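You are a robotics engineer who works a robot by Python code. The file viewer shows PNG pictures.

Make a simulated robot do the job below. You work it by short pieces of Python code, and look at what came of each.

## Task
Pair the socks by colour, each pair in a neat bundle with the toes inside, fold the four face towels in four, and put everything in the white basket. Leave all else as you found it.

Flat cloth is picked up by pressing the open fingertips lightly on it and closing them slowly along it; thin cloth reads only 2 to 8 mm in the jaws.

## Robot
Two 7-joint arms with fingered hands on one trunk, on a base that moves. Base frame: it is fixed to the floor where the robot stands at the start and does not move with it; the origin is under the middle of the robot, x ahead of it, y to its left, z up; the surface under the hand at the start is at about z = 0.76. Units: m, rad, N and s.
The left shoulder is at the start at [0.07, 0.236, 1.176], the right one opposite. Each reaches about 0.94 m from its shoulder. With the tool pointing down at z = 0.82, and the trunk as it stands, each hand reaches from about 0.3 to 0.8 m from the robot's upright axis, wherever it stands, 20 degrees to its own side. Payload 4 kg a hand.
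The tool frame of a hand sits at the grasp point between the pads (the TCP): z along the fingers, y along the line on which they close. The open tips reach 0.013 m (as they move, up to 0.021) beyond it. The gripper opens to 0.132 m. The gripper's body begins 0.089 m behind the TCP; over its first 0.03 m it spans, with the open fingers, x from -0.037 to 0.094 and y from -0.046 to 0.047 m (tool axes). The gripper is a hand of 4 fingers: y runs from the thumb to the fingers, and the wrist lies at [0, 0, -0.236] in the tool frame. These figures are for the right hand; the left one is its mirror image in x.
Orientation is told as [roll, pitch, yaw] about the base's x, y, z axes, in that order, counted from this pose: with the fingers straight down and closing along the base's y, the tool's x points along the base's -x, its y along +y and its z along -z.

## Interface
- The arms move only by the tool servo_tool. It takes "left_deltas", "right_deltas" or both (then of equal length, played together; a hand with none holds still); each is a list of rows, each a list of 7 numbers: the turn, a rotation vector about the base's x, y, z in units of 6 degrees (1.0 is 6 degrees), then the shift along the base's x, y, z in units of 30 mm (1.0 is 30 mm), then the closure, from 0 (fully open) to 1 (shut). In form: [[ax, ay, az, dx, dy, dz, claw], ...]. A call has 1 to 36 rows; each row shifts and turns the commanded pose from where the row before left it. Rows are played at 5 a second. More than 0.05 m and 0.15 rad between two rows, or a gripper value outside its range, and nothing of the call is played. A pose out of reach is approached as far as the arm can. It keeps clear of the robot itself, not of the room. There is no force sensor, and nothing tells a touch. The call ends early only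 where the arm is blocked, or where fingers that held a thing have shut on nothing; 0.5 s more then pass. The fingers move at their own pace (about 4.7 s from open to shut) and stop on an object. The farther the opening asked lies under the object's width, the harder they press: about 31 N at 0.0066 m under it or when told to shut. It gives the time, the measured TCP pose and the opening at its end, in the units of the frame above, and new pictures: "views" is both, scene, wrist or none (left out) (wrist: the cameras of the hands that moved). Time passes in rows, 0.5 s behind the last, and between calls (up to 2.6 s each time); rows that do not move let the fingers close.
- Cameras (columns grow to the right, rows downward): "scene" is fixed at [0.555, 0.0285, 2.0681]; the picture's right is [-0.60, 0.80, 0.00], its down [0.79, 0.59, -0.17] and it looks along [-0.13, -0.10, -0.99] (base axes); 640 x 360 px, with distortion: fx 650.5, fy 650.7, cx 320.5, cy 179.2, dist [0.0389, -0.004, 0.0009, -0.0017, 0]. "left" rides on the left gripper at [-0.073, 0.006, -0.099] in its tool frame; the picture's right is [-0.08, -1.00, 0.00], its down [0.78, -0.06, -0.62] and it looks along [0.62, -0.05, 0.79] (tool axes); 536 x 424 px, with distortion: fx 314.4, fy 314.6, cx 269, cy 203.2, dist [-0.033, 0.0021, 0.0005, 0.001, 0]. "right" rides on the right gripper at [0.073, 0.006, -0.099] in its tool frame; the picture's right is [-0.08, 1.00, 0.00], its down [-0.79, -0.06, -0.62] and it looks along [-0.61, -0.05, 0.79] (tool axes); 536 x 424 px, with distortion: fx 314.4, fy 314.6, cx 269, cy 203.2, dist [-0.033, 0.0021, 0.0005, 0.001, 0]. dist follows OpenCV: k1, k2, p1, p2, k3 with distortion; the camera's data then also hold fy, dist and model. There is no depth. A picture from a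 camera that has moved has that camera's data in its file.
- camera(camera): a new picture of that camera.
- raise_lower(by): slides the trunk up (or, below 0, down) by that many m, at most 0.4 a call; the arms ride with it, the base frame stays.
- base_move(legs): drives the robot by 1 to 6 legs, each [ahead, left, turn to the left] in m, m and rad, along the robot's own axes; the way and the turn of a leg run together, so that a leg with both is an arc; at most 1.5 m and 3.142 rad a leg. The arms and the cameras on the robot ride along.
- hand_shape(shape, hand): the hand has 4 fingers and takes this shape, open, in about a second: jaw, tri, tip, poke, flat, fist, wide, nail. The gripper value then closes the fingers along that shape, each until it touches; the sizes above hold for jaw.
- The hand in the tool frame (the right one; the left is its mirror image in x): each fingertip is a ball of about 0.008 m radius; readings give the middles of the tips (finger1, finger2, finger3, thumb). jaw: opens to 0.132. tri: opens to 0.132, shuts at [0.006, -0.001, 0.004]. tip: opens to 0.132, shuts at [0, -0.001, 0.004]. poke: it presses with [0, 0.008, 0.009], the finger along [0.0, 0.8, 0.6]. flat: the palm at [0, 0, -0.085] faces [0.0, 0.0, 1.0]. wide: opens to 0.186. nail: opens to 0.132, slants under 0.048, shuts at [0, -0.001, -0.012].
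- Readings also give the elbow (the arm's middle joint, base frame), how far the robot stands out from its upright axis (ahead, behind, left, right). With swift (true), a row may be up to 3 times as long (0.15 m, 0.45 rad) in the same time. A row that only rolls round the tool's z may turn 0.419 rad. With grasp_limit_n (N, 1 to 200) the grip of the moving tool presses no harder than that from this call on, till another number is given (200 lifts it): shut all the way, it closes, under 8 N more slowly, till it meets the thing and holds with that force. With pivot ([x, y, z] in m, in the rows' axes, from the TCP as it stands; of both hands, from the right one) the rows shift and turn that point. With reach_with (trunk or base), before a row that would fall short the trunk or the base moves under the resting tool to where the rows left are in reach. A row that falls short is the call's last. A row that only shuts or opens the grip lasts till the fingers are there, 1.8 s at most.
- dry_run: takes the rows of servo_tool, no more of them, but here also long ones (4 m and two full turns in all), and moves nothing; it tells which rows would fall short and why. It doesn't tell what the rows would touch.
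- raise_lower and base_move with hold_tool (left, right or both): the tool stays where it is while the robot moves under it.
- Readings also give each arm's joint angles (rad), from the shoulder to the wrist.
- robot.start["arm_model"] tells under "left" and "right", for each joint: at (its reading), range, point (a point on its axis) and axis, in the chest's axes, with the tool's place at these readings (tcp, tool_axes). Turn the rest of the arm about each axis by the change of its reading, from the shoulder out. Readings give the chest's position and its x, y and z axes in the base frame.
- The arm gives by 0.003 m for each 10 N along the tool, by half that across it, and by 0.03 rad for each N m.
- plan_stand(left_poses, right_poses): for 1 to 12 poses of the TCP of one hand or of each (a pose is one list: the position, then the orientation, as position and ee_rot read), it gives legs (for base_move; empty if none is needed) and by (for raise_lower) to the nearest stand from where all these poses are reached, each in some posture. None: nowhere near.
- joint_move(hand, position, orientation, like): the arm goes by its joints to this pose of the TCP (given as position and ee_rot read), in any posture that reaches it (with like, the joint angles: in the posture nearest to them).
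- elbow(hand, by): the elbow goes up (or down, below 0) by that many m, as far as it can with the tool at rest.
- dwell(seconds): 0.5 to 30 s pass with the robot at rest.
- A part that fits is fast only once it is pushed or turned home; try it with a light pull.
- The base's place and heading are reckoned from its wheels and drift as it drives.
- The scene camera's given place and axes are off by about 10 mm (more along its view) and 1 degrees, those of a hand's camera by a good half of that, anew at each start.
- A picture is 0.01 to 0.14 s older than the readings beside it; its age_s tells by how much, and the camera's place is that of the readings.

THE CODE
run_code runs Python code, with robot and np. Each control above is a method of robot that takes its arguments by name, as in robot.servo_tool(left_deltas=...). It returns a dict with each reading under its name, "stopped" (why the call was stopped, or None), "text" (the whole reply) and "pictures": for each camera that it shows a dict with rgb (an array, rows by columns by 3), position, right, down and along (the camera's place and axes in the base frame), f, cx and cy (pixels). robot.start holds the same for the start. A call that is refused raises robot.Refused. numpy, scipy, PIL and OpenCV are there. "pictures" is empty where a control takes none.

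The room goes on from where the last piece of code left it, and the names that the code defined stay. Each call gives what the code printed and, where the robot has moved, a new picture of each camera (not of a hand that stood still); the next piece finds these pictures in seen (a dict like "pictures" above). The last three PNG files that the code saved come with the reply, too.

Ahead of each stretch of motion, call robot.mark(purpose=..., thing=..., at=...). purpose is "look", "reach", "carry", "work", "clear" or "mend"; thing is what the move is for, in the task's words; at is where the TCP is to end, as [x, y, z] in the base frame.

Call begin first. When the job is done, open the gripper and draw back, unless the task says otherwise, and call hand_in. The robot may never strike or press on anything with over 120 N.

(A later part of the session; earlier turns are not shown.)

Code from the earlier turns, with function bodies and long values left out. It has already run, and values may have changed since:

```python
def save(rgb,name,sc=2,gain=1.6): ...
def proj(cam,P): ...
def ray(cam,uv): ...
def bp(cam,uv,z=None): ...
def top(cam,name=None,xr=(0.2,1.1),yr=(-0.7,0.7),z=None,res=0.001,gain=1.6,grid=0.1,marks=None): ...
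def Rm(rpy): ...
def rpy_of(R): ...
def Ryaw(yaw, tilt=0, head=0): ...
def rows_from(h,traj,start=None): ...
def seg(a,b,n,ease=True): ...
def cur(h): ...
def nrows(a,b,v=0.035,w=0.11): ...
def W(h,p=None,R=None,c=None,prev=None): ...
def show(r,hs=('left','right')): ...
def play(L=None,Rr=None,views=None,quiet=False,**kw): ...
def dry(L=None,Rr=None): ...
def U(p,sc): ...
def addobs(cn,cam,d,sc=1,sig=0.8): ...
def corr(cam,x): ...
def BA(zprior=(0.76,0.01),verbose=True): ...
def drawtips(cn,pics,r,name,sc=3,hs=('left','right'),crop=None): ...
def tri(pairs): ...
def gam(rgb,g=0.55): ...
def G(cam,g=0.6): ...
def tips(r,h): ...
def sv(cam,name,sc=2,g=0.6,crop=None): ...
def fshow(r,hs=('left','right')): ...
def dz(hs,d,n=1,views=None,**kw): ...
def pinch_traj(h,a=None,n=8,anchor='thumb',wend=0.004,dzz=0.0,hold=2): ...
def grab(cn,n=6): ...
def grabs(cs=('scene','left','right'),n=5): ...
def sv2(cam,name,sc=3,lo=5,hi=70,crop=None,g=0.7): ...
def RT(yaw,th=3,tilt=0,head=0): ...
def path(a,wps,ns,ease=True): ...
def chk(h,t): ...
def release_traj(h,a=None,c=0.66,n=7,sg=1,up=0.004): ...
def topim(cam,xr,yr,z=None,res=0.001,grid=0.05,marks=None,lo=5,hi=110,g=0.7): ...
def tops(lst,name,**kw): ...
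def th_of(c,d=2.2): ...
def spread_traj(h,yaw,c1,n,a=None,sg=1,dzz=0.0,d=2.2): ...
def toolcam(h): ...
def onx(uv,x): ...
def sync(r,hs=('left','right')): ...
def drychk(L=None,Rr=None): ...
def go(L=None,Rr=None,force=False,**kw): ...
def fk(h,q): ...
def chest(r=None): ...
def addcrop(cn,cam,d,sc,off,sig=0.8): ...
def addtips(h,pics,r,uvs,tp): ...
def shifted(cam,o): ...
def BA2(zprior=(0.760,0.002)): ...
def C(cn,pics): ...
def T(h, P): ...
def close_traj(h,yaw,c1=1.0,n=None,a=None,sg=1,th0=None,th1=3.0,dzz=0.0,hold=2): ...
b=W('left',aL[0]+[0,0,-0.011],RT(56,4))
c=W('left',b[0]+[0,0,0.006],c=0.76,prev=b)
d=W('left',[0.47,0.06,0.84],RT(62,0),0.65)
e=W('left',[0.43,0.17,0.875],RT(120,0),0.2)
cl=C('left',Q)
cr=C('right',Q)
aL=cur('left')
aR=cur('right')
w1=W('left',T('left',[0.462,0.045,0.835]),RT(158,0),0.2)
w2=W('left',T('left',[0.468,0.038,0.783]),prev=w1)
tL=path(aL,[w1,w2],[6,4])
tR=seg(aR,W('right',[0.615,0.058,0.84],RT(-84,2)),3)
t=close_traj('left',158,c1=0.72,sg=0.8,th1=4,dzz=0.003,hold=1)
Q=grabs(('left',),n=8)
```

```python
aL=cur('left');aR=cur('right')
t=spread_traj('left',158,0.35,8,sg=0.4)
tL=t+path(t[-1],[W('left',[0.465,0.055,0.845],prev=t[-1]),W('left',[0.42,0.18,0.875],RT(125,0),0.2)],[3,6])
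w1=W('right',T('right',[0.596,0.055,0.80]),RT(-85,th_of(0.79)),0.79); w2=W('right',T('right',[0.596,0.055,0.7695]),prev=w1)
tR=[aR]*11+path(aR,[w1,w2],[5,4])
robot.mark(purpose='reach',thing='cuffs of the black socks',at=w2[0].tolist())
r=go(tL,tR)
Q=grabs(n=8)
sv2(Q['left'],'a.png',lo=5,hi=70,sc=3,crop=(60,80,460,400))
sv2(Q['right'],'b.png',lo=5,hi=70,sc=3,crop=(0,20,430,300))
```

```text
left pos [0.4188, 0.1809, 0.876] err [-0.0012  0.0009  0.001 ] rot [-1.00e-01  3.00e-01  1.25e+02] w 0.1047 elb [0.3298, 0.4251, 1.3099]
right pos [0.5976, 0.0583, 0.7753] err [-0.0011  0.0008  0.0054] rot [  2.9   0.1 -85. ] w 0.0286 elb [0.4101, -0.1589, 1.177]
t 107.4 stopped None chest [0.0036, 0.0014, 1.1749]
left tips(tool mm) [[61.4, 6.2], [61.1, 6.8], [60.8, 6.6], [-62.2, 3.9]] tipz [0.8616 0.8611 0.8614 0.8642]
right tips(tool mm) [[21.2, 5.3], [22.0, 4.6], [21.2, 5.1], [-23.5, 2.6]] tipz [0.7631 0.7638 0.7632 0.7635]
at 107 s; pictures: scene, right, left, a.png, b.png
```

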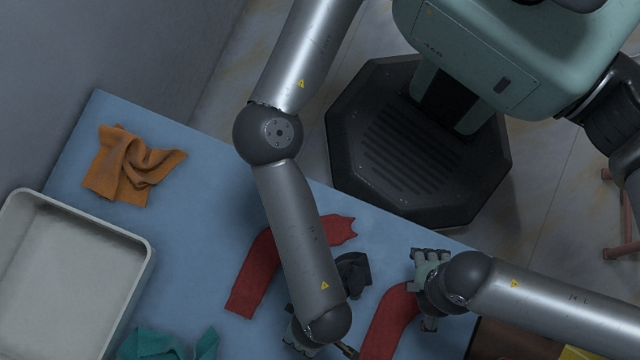

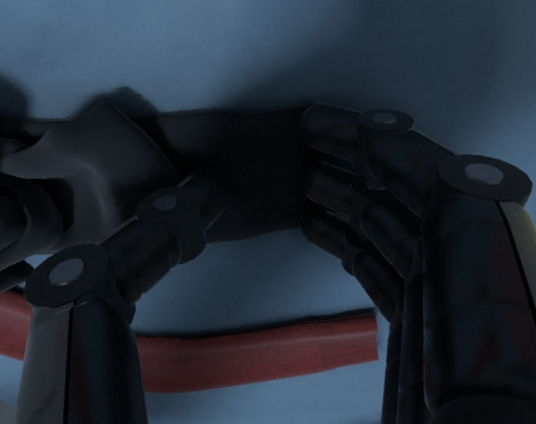

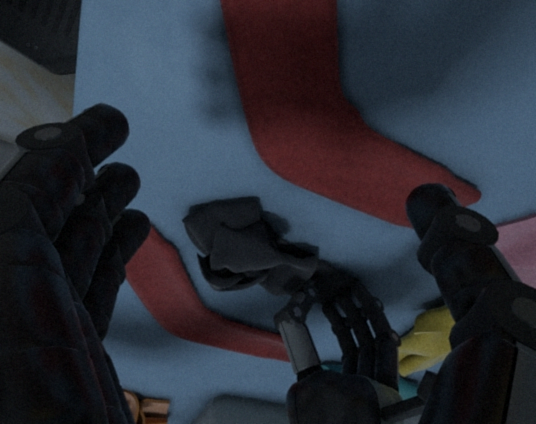

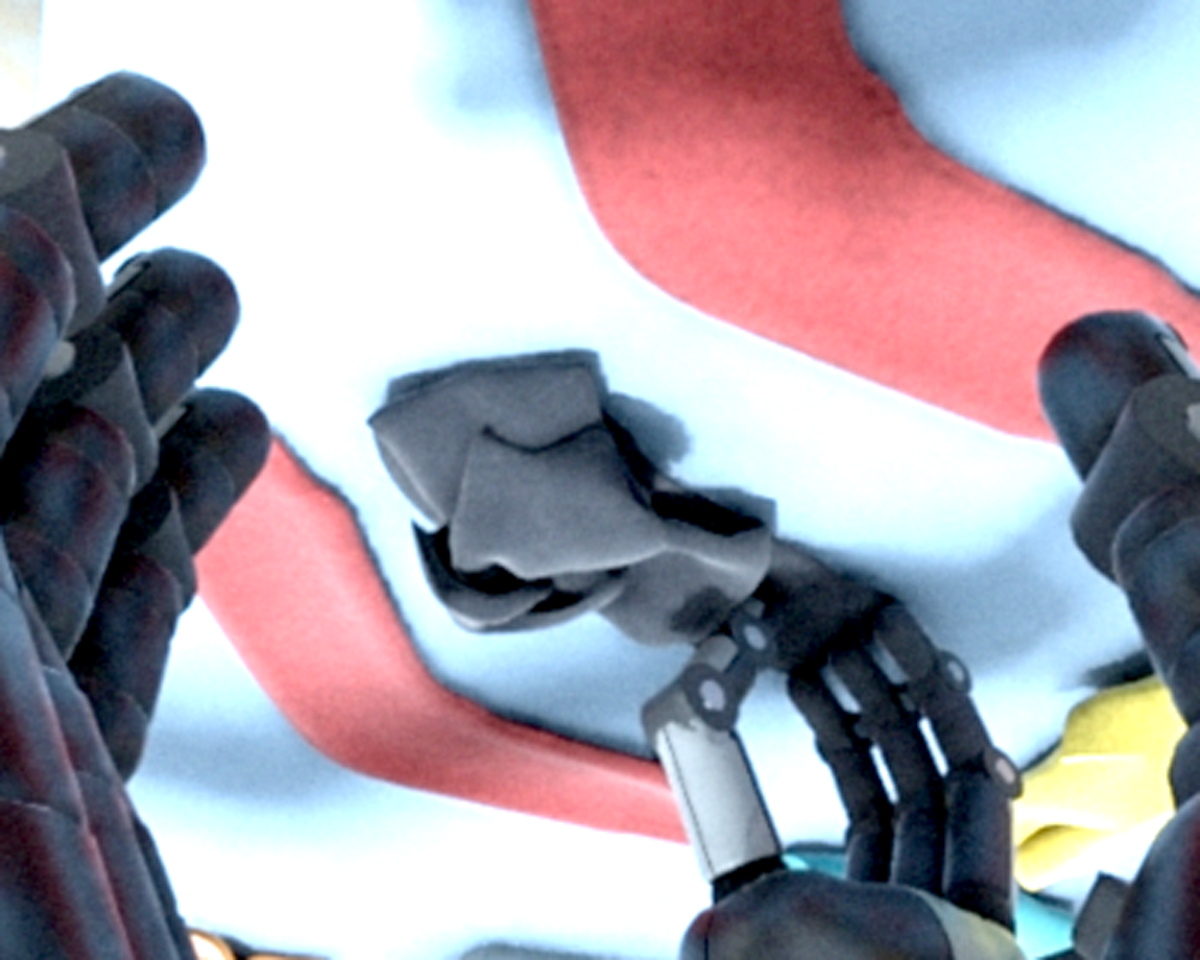

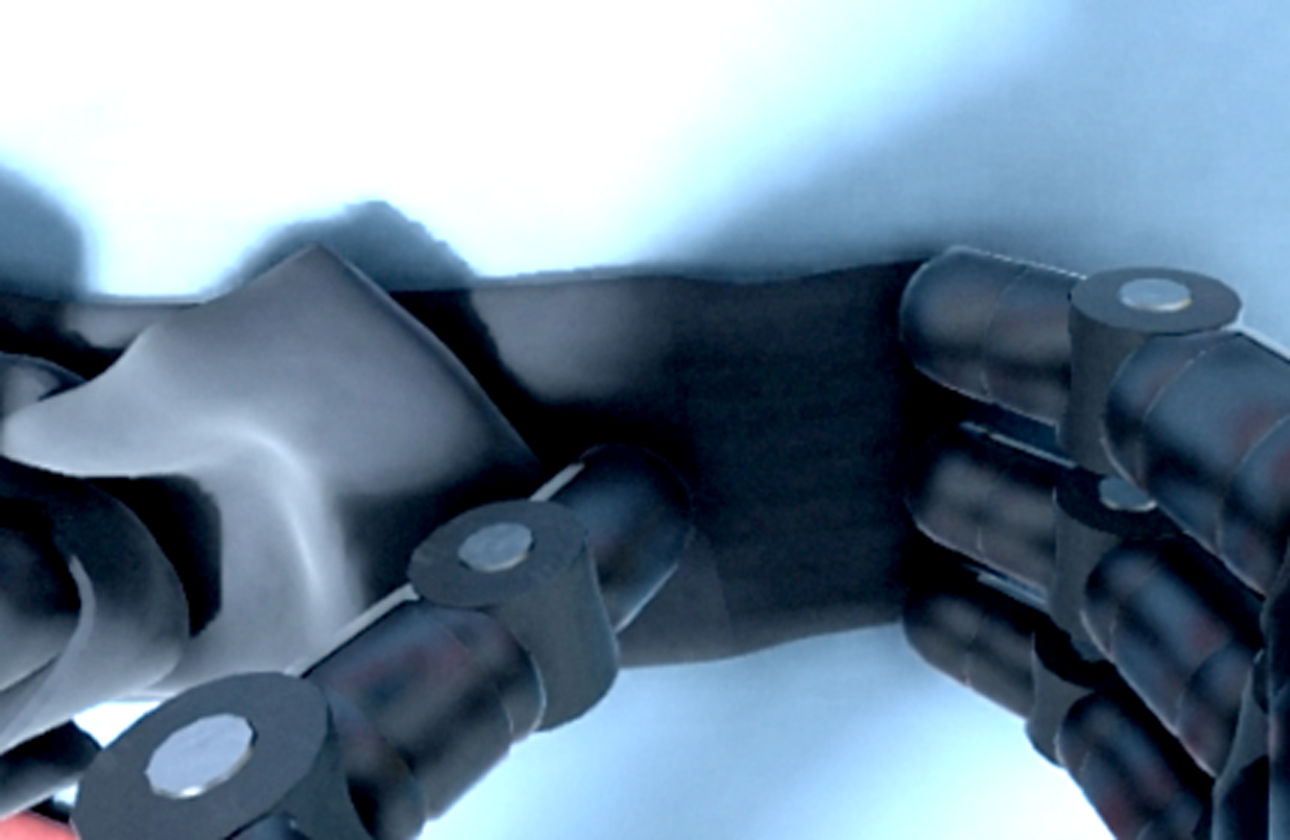

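```python
robot.mark(purpose='work',thing='cuffs of the black socks',at=[0.46,0.04,0.81])
t=close_traj('right',-85,sg=0.5,th1=4,dzz=-0.0005,n=6)
e=t[-1]
t+=path(e,[W('right',e[0]+[-0.012,0,0.035],prev=e),W('right',[0.53,0.05,0.845],RT(-88,0),prev=e)],[3,4])
r=go(Rr=t,grasp_limit_n=12)
Q=grabs(n=8)
sv2(Q['left'],'a.png',lo=5,hi=70,sc=3,crop=(60,100,460,424))
sv2(Q['right'],'b.png',lo=5,hi=70,sc=3,crop=(0,20,430,300))
```

```text
right pos [0.5292, 0.0505, 0.847] err [-0.0008  0.0005  0.002 ] rot [  0.4   0.  -87.9] w 0.0014 elb [0.4141, -0.2068, 1.2251]
t 110.9 stopped None chest [0.0043, 0.0011, 1.1749]
right tips(tool mm) [[3.1, 2.5], [12.1, 4.7], [2.7, 3.2], [-5.4, 0.7]] tipz [0.8365 0.8344 0.8358 0.8383]
at 111 s; pictures: scene, right, a.png, b.png
```

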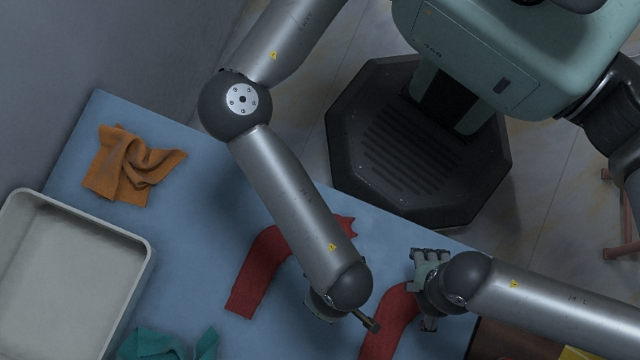

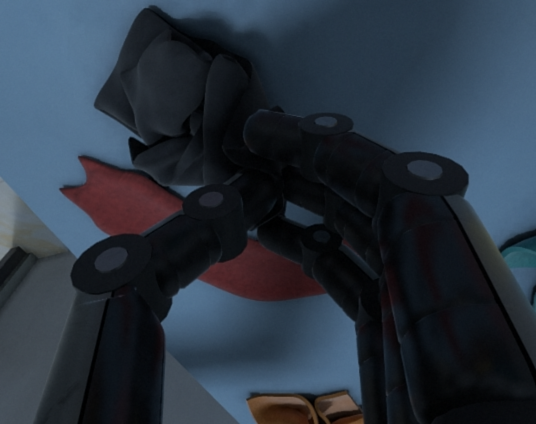

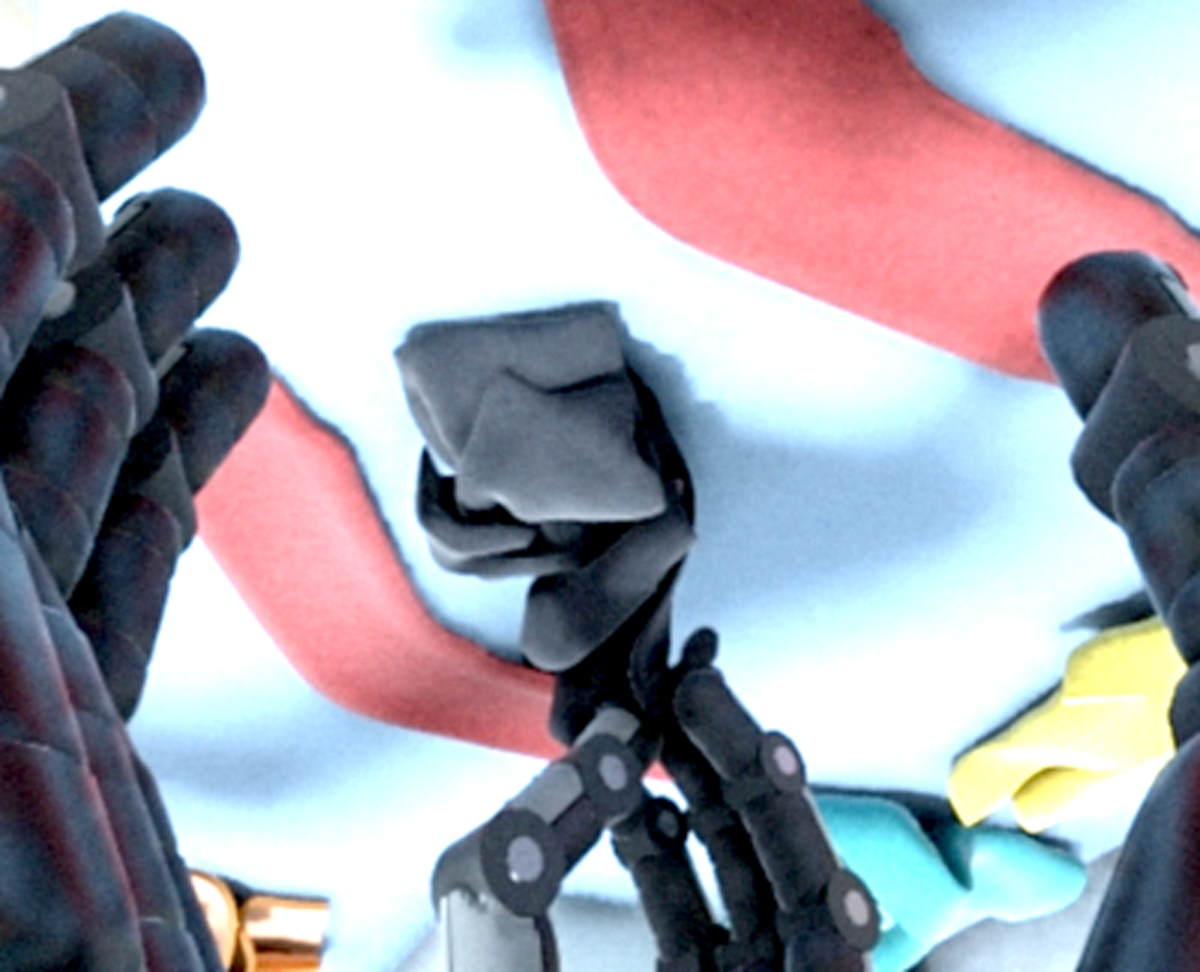

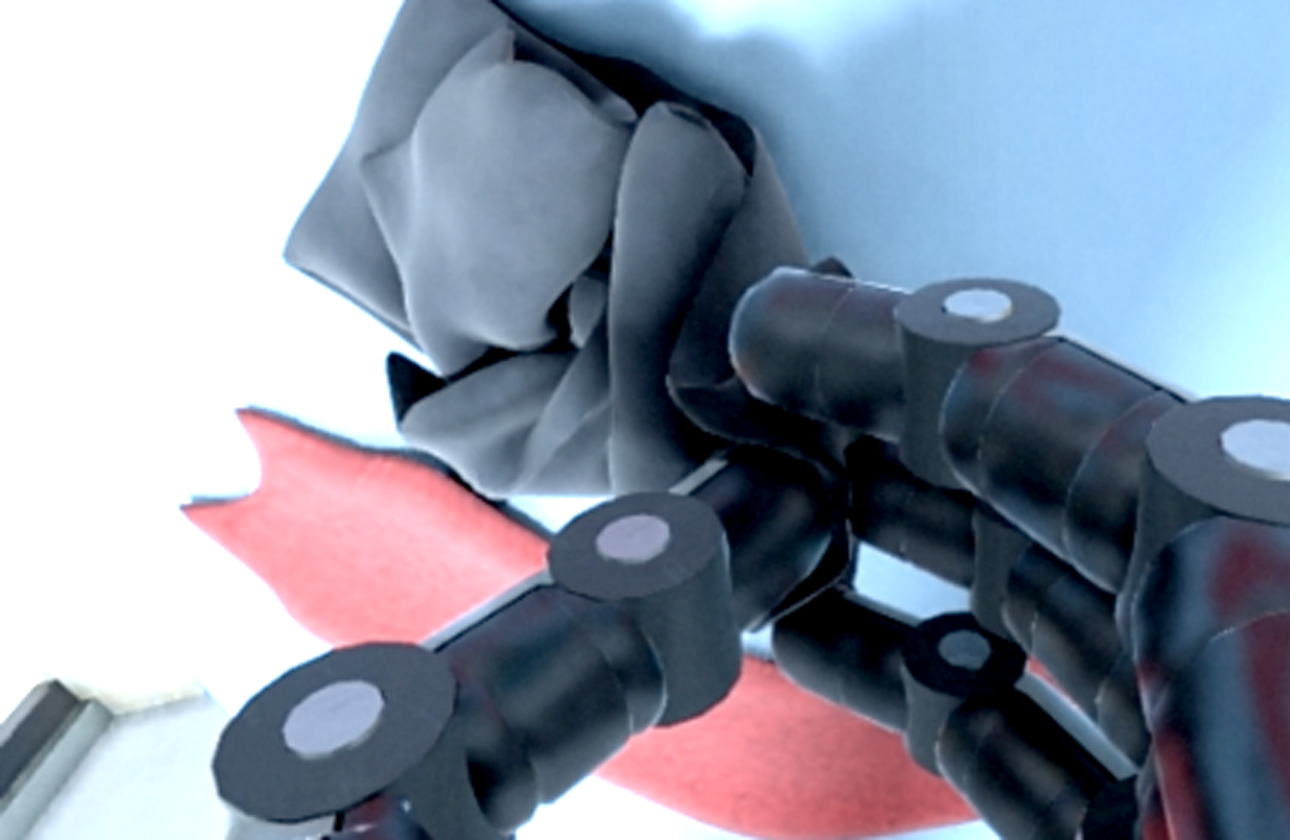

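```python
aL=cur('left');aR=cur('right')
tL=seg(aL,W('left',[0.42,0.26,0.885],RT(120,0)),3)
tR=[aR]+path(aR,[W('right',T('right',[0.485,0.046,0.84]),RT(-90,5)),W('right',T('right',[0.448,0.045,0.806]),RT(-92,14))],[3,4])
r=go(tL,tR)
Q=grabs(n=8)
sv2(Q['left'],'a.png',lo=5,hi=70,sc=4,crop=(100,180,400,424))
sv2(Q['right'],'b.png',lo=5,hi=70,sc=3,crop=(80,20,510,300))
```

```text
DRY: right hand would fall short: row 4, 5, 6, 7, 8 (row 4: joint 5, 7 at its end (1 is at the shoulder); short by 0.016 m and 0.035 rad; another posture of the arm reaches the last pose; with reach_with the robot looks for a place from which the rows are in reach)
left fingertips at the last pose, as now bent (base frame): [[0.355, 0.25, 0.879], [0.366, 0.23, 0.88], [0.378, 0.211, 0.88], [0.473, 0.292, 0.882]]
right fingertips at the last pose, as now bent (base frame): [[0.453, 0.071, 0.806], [0.463, 0.048, 0.805], [0.452, 0.025, 0.806], [0.445, 0.049, 0.806]]
Traceback (most recent call last):
  File "code56", line 4, in <module>
    r=go(tL,tR)
  File "code31", line 22, in go
    if not drychk(L,Rr) and not force: raise Exception('not in reach; nothing moved')
                                       ^^^^^^^^^^^^^^^^^^^^^^^^^^^^^^^^^^^^^^^^^^^^^^
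Exception: not in reach; nothing moved
at 111 s; pictures: scene
```

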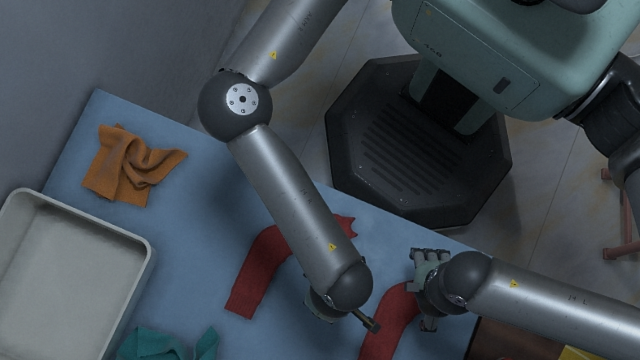

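```python
tR=[aR]+path(aR,[W('right',T('right',[0.485,0.046,0.84]),RT(-82,5)),W('right',T('right',[0.448,0.045,0.806]),RT(-76,12))],[3,4])
r=go(tL,tR)
Q=grabs(n=8)
sv2(Q['left'],'a.png',lo=5,hi=70,sc=4,crop=(100,180,400,424))
sv2(Q['right'],'b.png',lo=5,hi=70,sc=3,crop=(80,20,510,300))
```

```text
left pos [0.4187, 0.2608, 0.885] err [-0.0013  0.0008  0.    ] rot [  0.2   0.  119.9] w 0.1047 elb [0.277, 0.492, 1.29]
right pos [0.4517, 0.0483, 0.8082] err [0.001  0.0008 0.0018] rot [ 12.    0.1 -76. ] w 0.0 elb [0.417, -0.2469, 1.1439]
t 113.3 stopped None chest [0.0039, 0.0013, 1.1753]
left tips(tool mm) [[61.4, 6.2], [61.1, 6.8], [60.8, 6.6], [-62.2, 3.9]] tipz [0.871  0.8704 0.8706 0.8729]
right tips(tool mm) [[1.4, 3.1], [12.0, 6.3], [-0.2, 3.0], [-3.9, 0.8]] tipz [0.7975 0.7965 0.7972 0.7986]
at 114 s; pictures: scene, right, left, a.png, b.png
```

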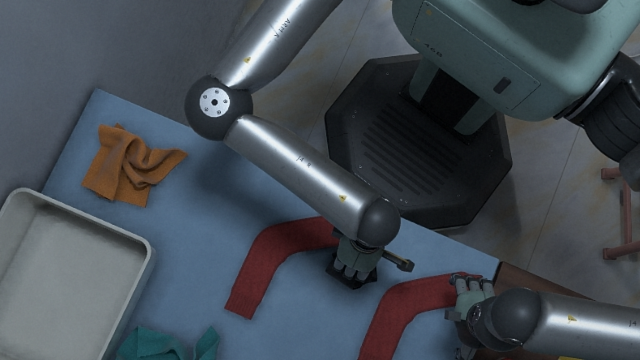

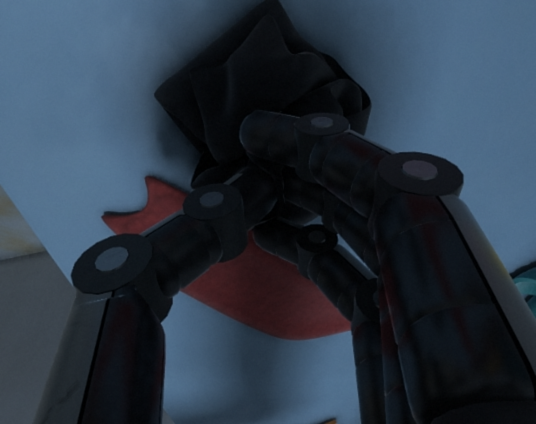

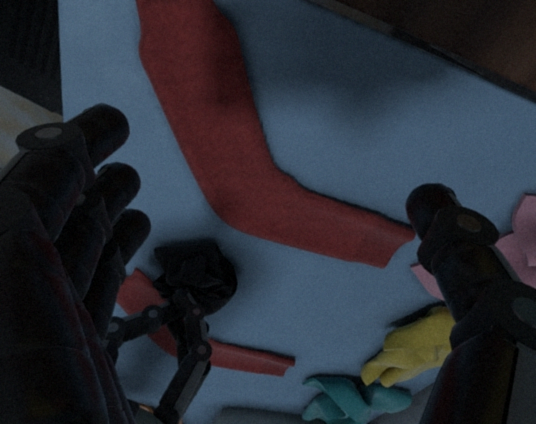

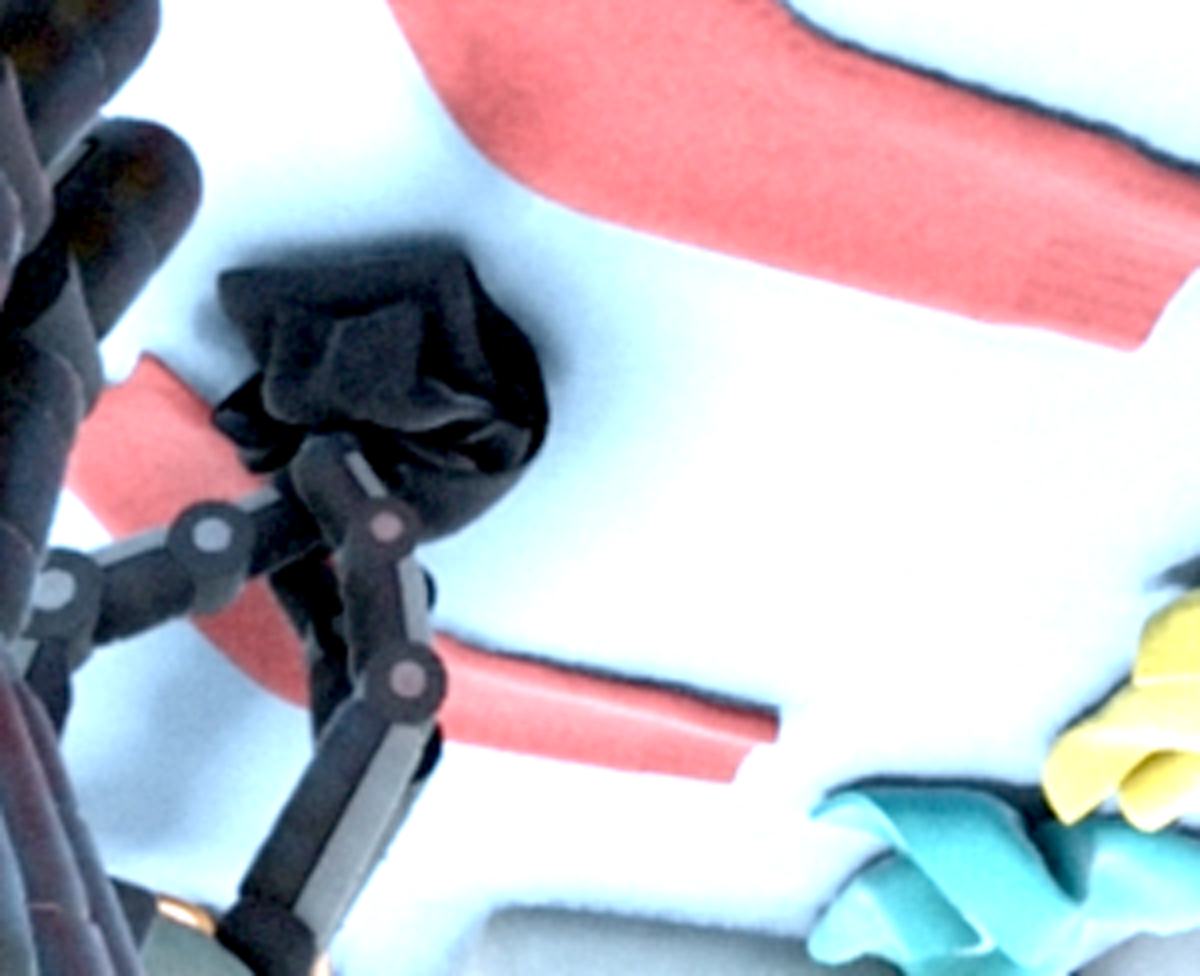

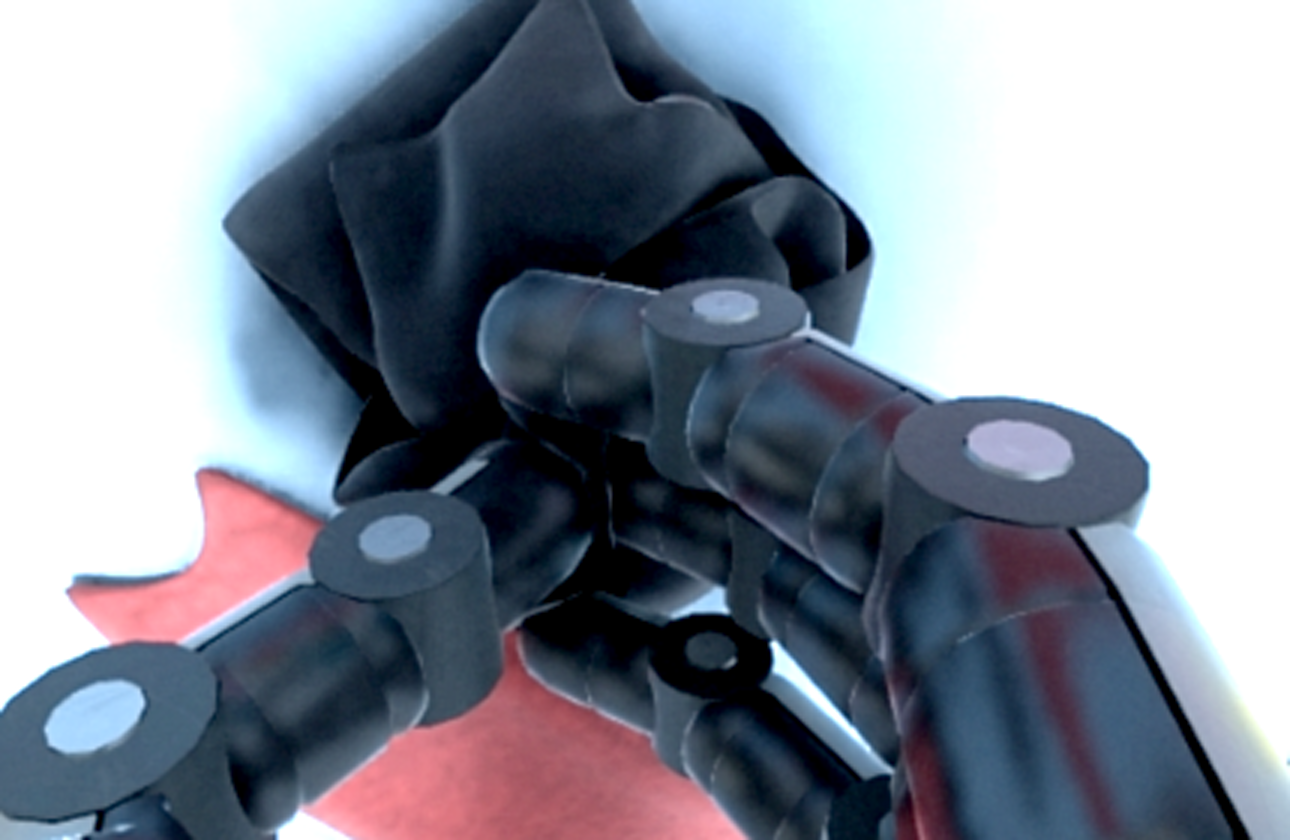

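```python
aR=cur('right')
robot.mark(purpose='mend',thing='black socks',at=[0.50,0.02,1.06])
tR=path(aR,[W('right',[0.49,0.05,0.86],RT(-76,5)),W('right',[0.52,0.045,0.96],RT(-72,0))],[4,6])
r=go(Rr=tR)
Q=grabs(n=6)
sv2(Q['left'],'a.png',lo=5,hi=70,sc=3,crop=(60,130,420,424))
sv2(Q['right'],'b.png',lo=5,hi=70,sc=3,crop=(80,0,510,300))
```

```text
right pos [0.5191, 0.0459, 0.9622] err [-0.0009  0.0009  0.0022] rot [  0.   -0.1 -71.9] w 0.0 elb [0.383, -0.2121, 1.3261]
t 116.1 stopped None chest [0.0041, 0.0016, 1.1744]
right tips(tool mm) [[1.4, 3.1], [12.0, 6.3], [-0.2, 3.0], [-3.9, 0.8]] tipz [0.9511 0.9479 0.9512 0.9534]
at 117 s; pictures: scene, right, a.png, b.png
```

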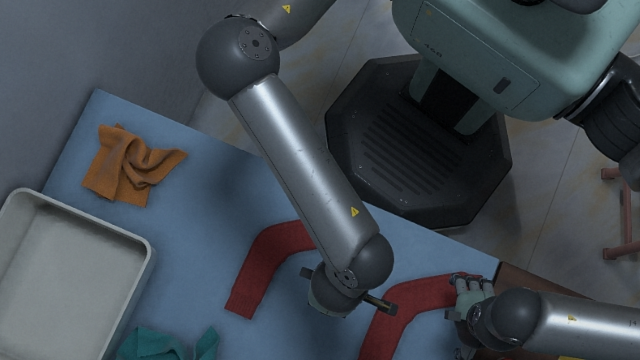

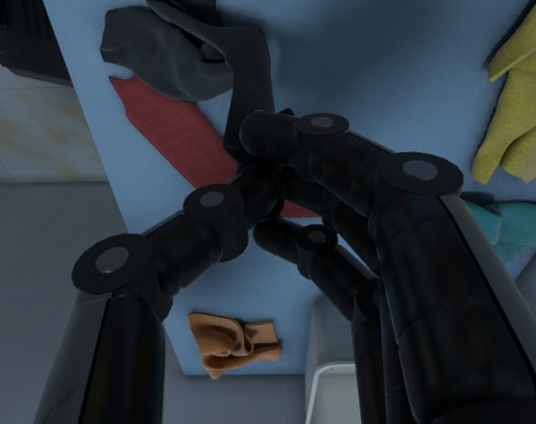

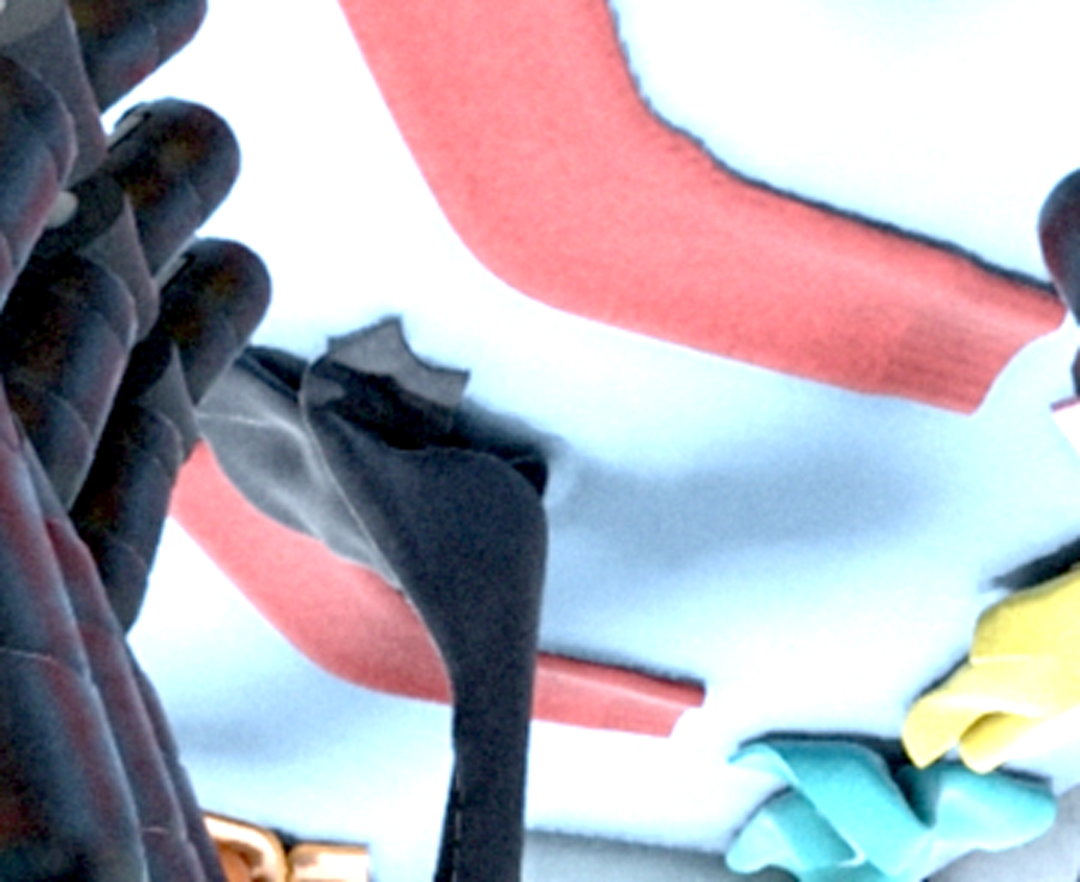

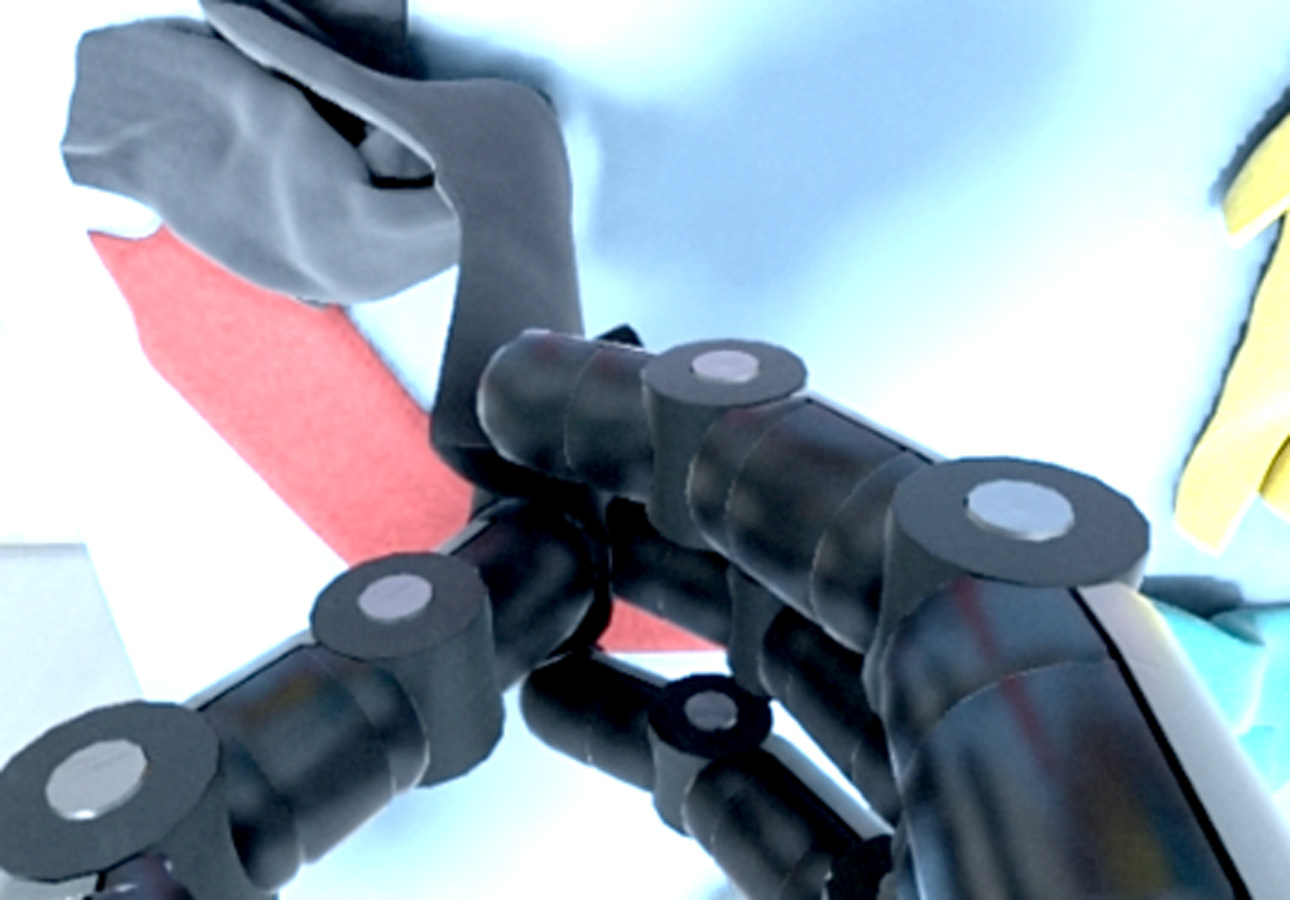

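```python
aR=cur('right')
tR=path(aR,[W('right',[0.52,0.02,1.05],RT(-72,10)),W('right',[0.50,-0.08,1.085],RT(-72,15))],[4,4])
r=go(Rr=tR)
aR=cur('right')
for th in (0,15,30):
    w1=W('right',[0.37,-0.15,1.07],RT(-76,th)); w2=W('right',[0.365,-0.155,1.0],RT(-76,th)); w3=W('right',[0.47,-0.165,0.90],RT(-80,th))
    print(th,drychk(Rr=path(aR,[w1,w2,w3],[5,3,5])))
Q=grabs(n=6)
sv2(Q['left'],'a.png',lo=5,hi=70,sc=3,crop=(60,130,420,424))
sv2(Q['right'],'b.png',lo=5,hi=90,sc=3,crop=(80,0,510,300))
sv2(Q['scene'],'c.png',lo=5,hi=90,sc=6,crop=(270,220,450,360))
```

```text
right pos [0.4994, -0.079, 1.0864] err [-0.0006  0.001   0.0014] rot [ 15.    0.1 -72. ] w 0.0 elb [0.3021, -0.3721, 1.3981]
t 118.7 stopped None chest [0.0039, 0.0011, 1.1761]
right tips(tool mm) [[1.4, 3.1], [12.0, 6.3], [-0.2, 3.0], [-3.9, 0.8]] tipz [1.0758 1.0754 1.0754 1.0766]
0 True
DRY: right hand would fall short: row 4, 5, 6, 7, 8 (row 4: joint 5, 7 at its end (1 is at the shoulder); short by 0.019 m and 0.017 rad; another posture of the arm reaches the last pose; with reach_with the robot looks for a place from which the rows are in reach)
right fingertips at the last pose, as now bent (base frame): [[0.467, -0.141, 0.899], [0.482, -0.162, 0.899], [0.475, -0.187, 0.899], [0.466, -0.165, 0.899]]
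15 False
DRY: right hand would fall short: row 3, 4, 5, 7 (row 3: joint 5, 7 at its end (1 is at the shoulder); short by 0.02 m and 0.035 rad; another posture of the arm reaches the last pose; with reach_with the robot looks for a place from which the rows are in reach)
right fingertips at the last pose, as now bent (base frame): [[0.468, -0.141, 0.899], [0.482, -0.162, 0.902], [0.475, -0.186, 0.899], [0.466, -0.165, 0.898]]
30 False
at 126 s; pictures: scene, right, a.png, b.png, c.png
```

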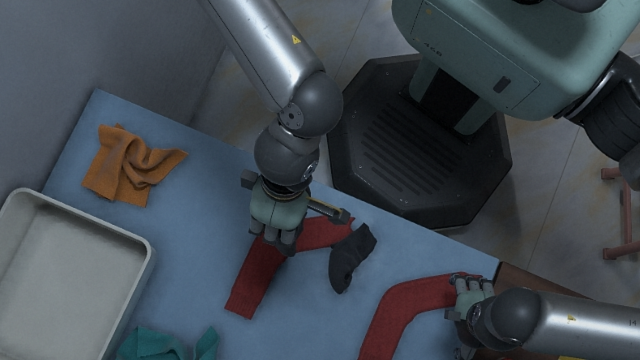

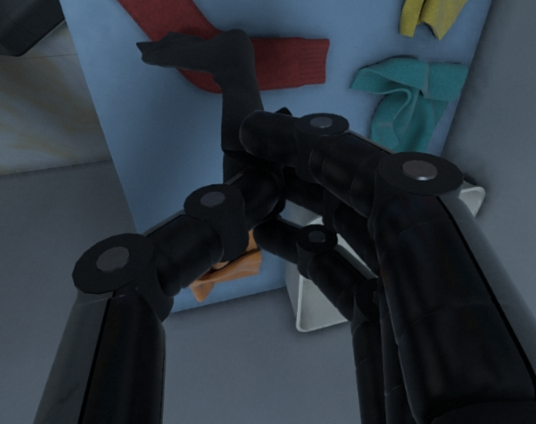

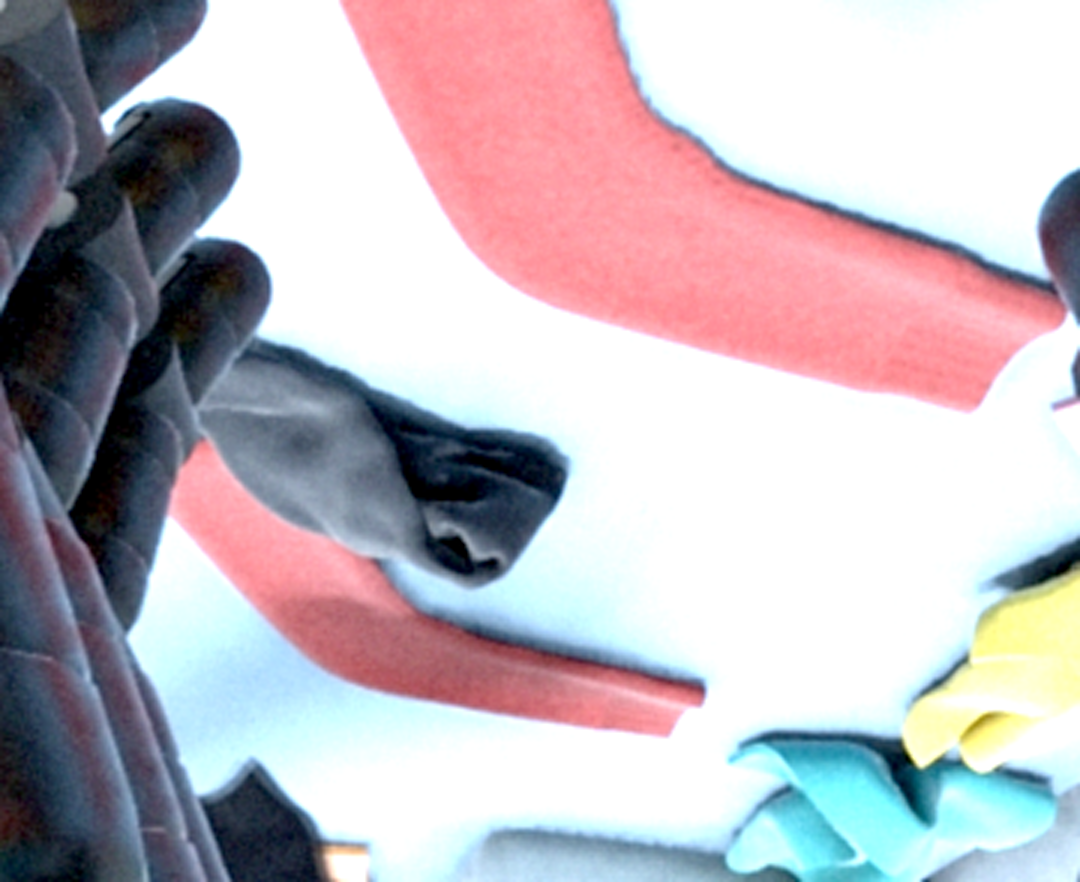

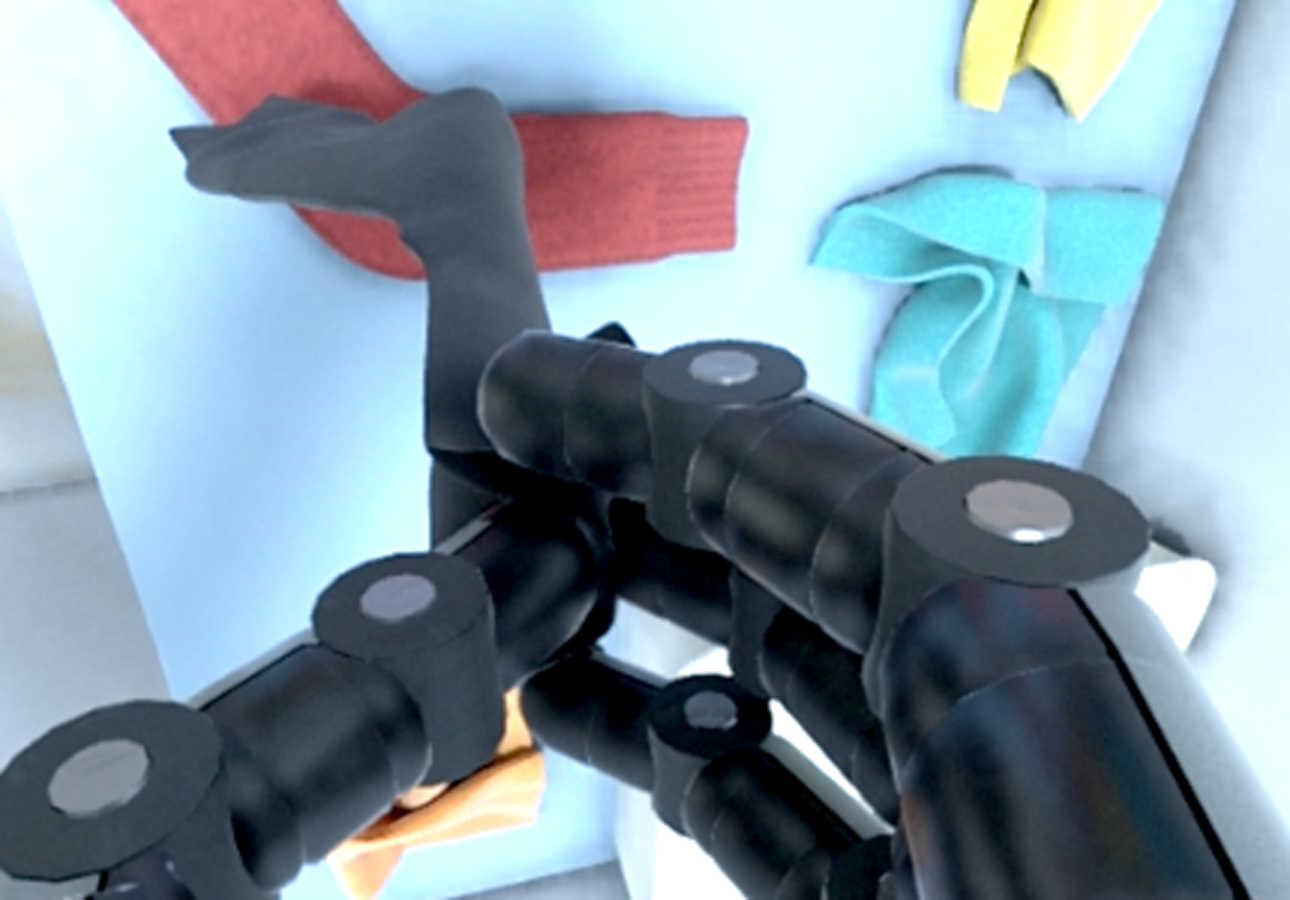

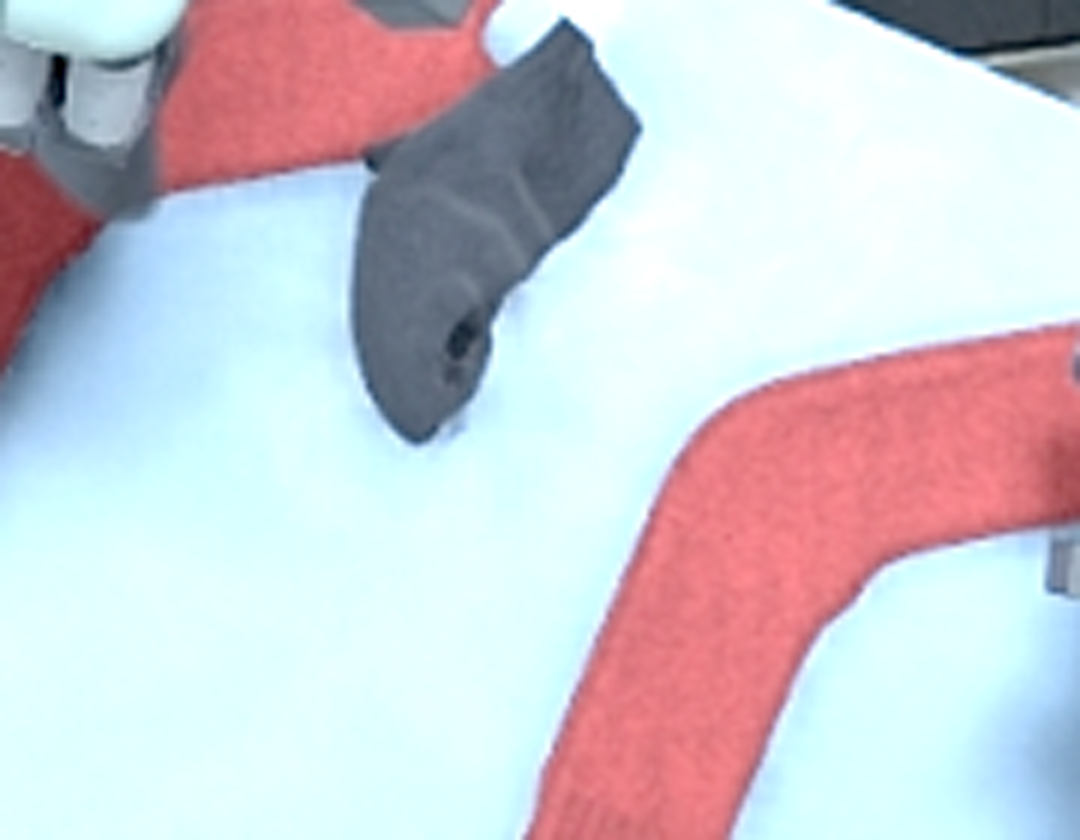

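```python
cl=C('left',Q); cr=C('right',Q)
print(tri([(cl,(145,383)),(cr,(137,43))]), tri([(cl,(145,383)),(cr,(170,32))]))
Q=grabs(n=6)
sv2(Q['left'],'a.png',lo=5,hi=60,sc=6,crop=(100,340,220,424))
tops((('scene',Q),('right',Q),('left',Q)),'c.png',xr=(0.3,0.72),yr=(-0.3,0.15),res=0.0009,z=0.765)
```

```text
[ 0.4530938  -0.07401308  0.83511468] [ 0.46688084 -0.06333021  0.83578319]
at 126 s; pictures: a.png, c.png
```

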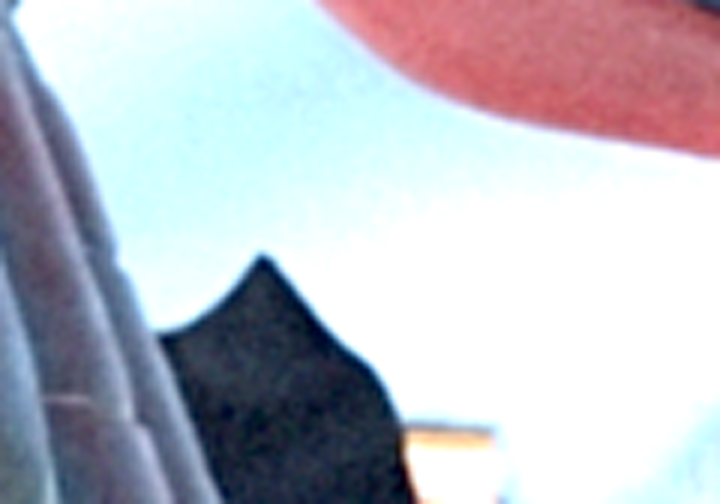

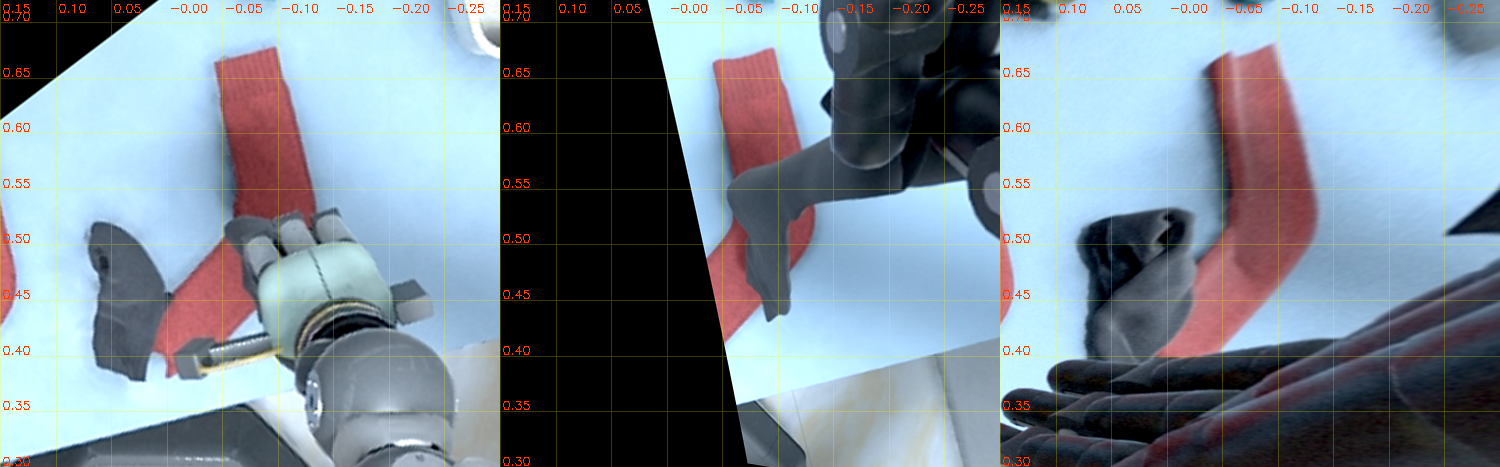

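```python
aR=cur('right')
w1=W('right',[0.36,-0.16,1.07],RT(-72,0)); w2=W('right',[0.345,-0.17,0.98],RT(-72,0)); w3=W('right',[0.35,-0.17,0.85],RT(-76,0))
robot.mark(purpose='mend',thing='black sock',at=[0.645,-0.178,0.78])
r=go(Rr=path(aR,[w1,w2,w3],[6,3,4]))
Q=grabs(('right','scene'),n=6)
sv2(Q['right'],'b.png',lo=5,hi=120,sc=2)
```

```text
right pos [0.3489, -0.1708, 0.8517] err [-0.0011 -0.0008  0.0017] rot [ -0.2   0.  -76. ] w 0.0 elb [0.3408, -0.436, 1.264]
t 129.1 stopped None chest [0.004, 0.0004, 1.175]
right tips(tool mm) [[1.4, 3.1], [12.0, 6.3], [-0.2, 3.0], [-3.9, 0.8]] tipz [0.8406 0.8374 0.8407 0.8429]
at 132 s; pictures: scene, right, b.png
```

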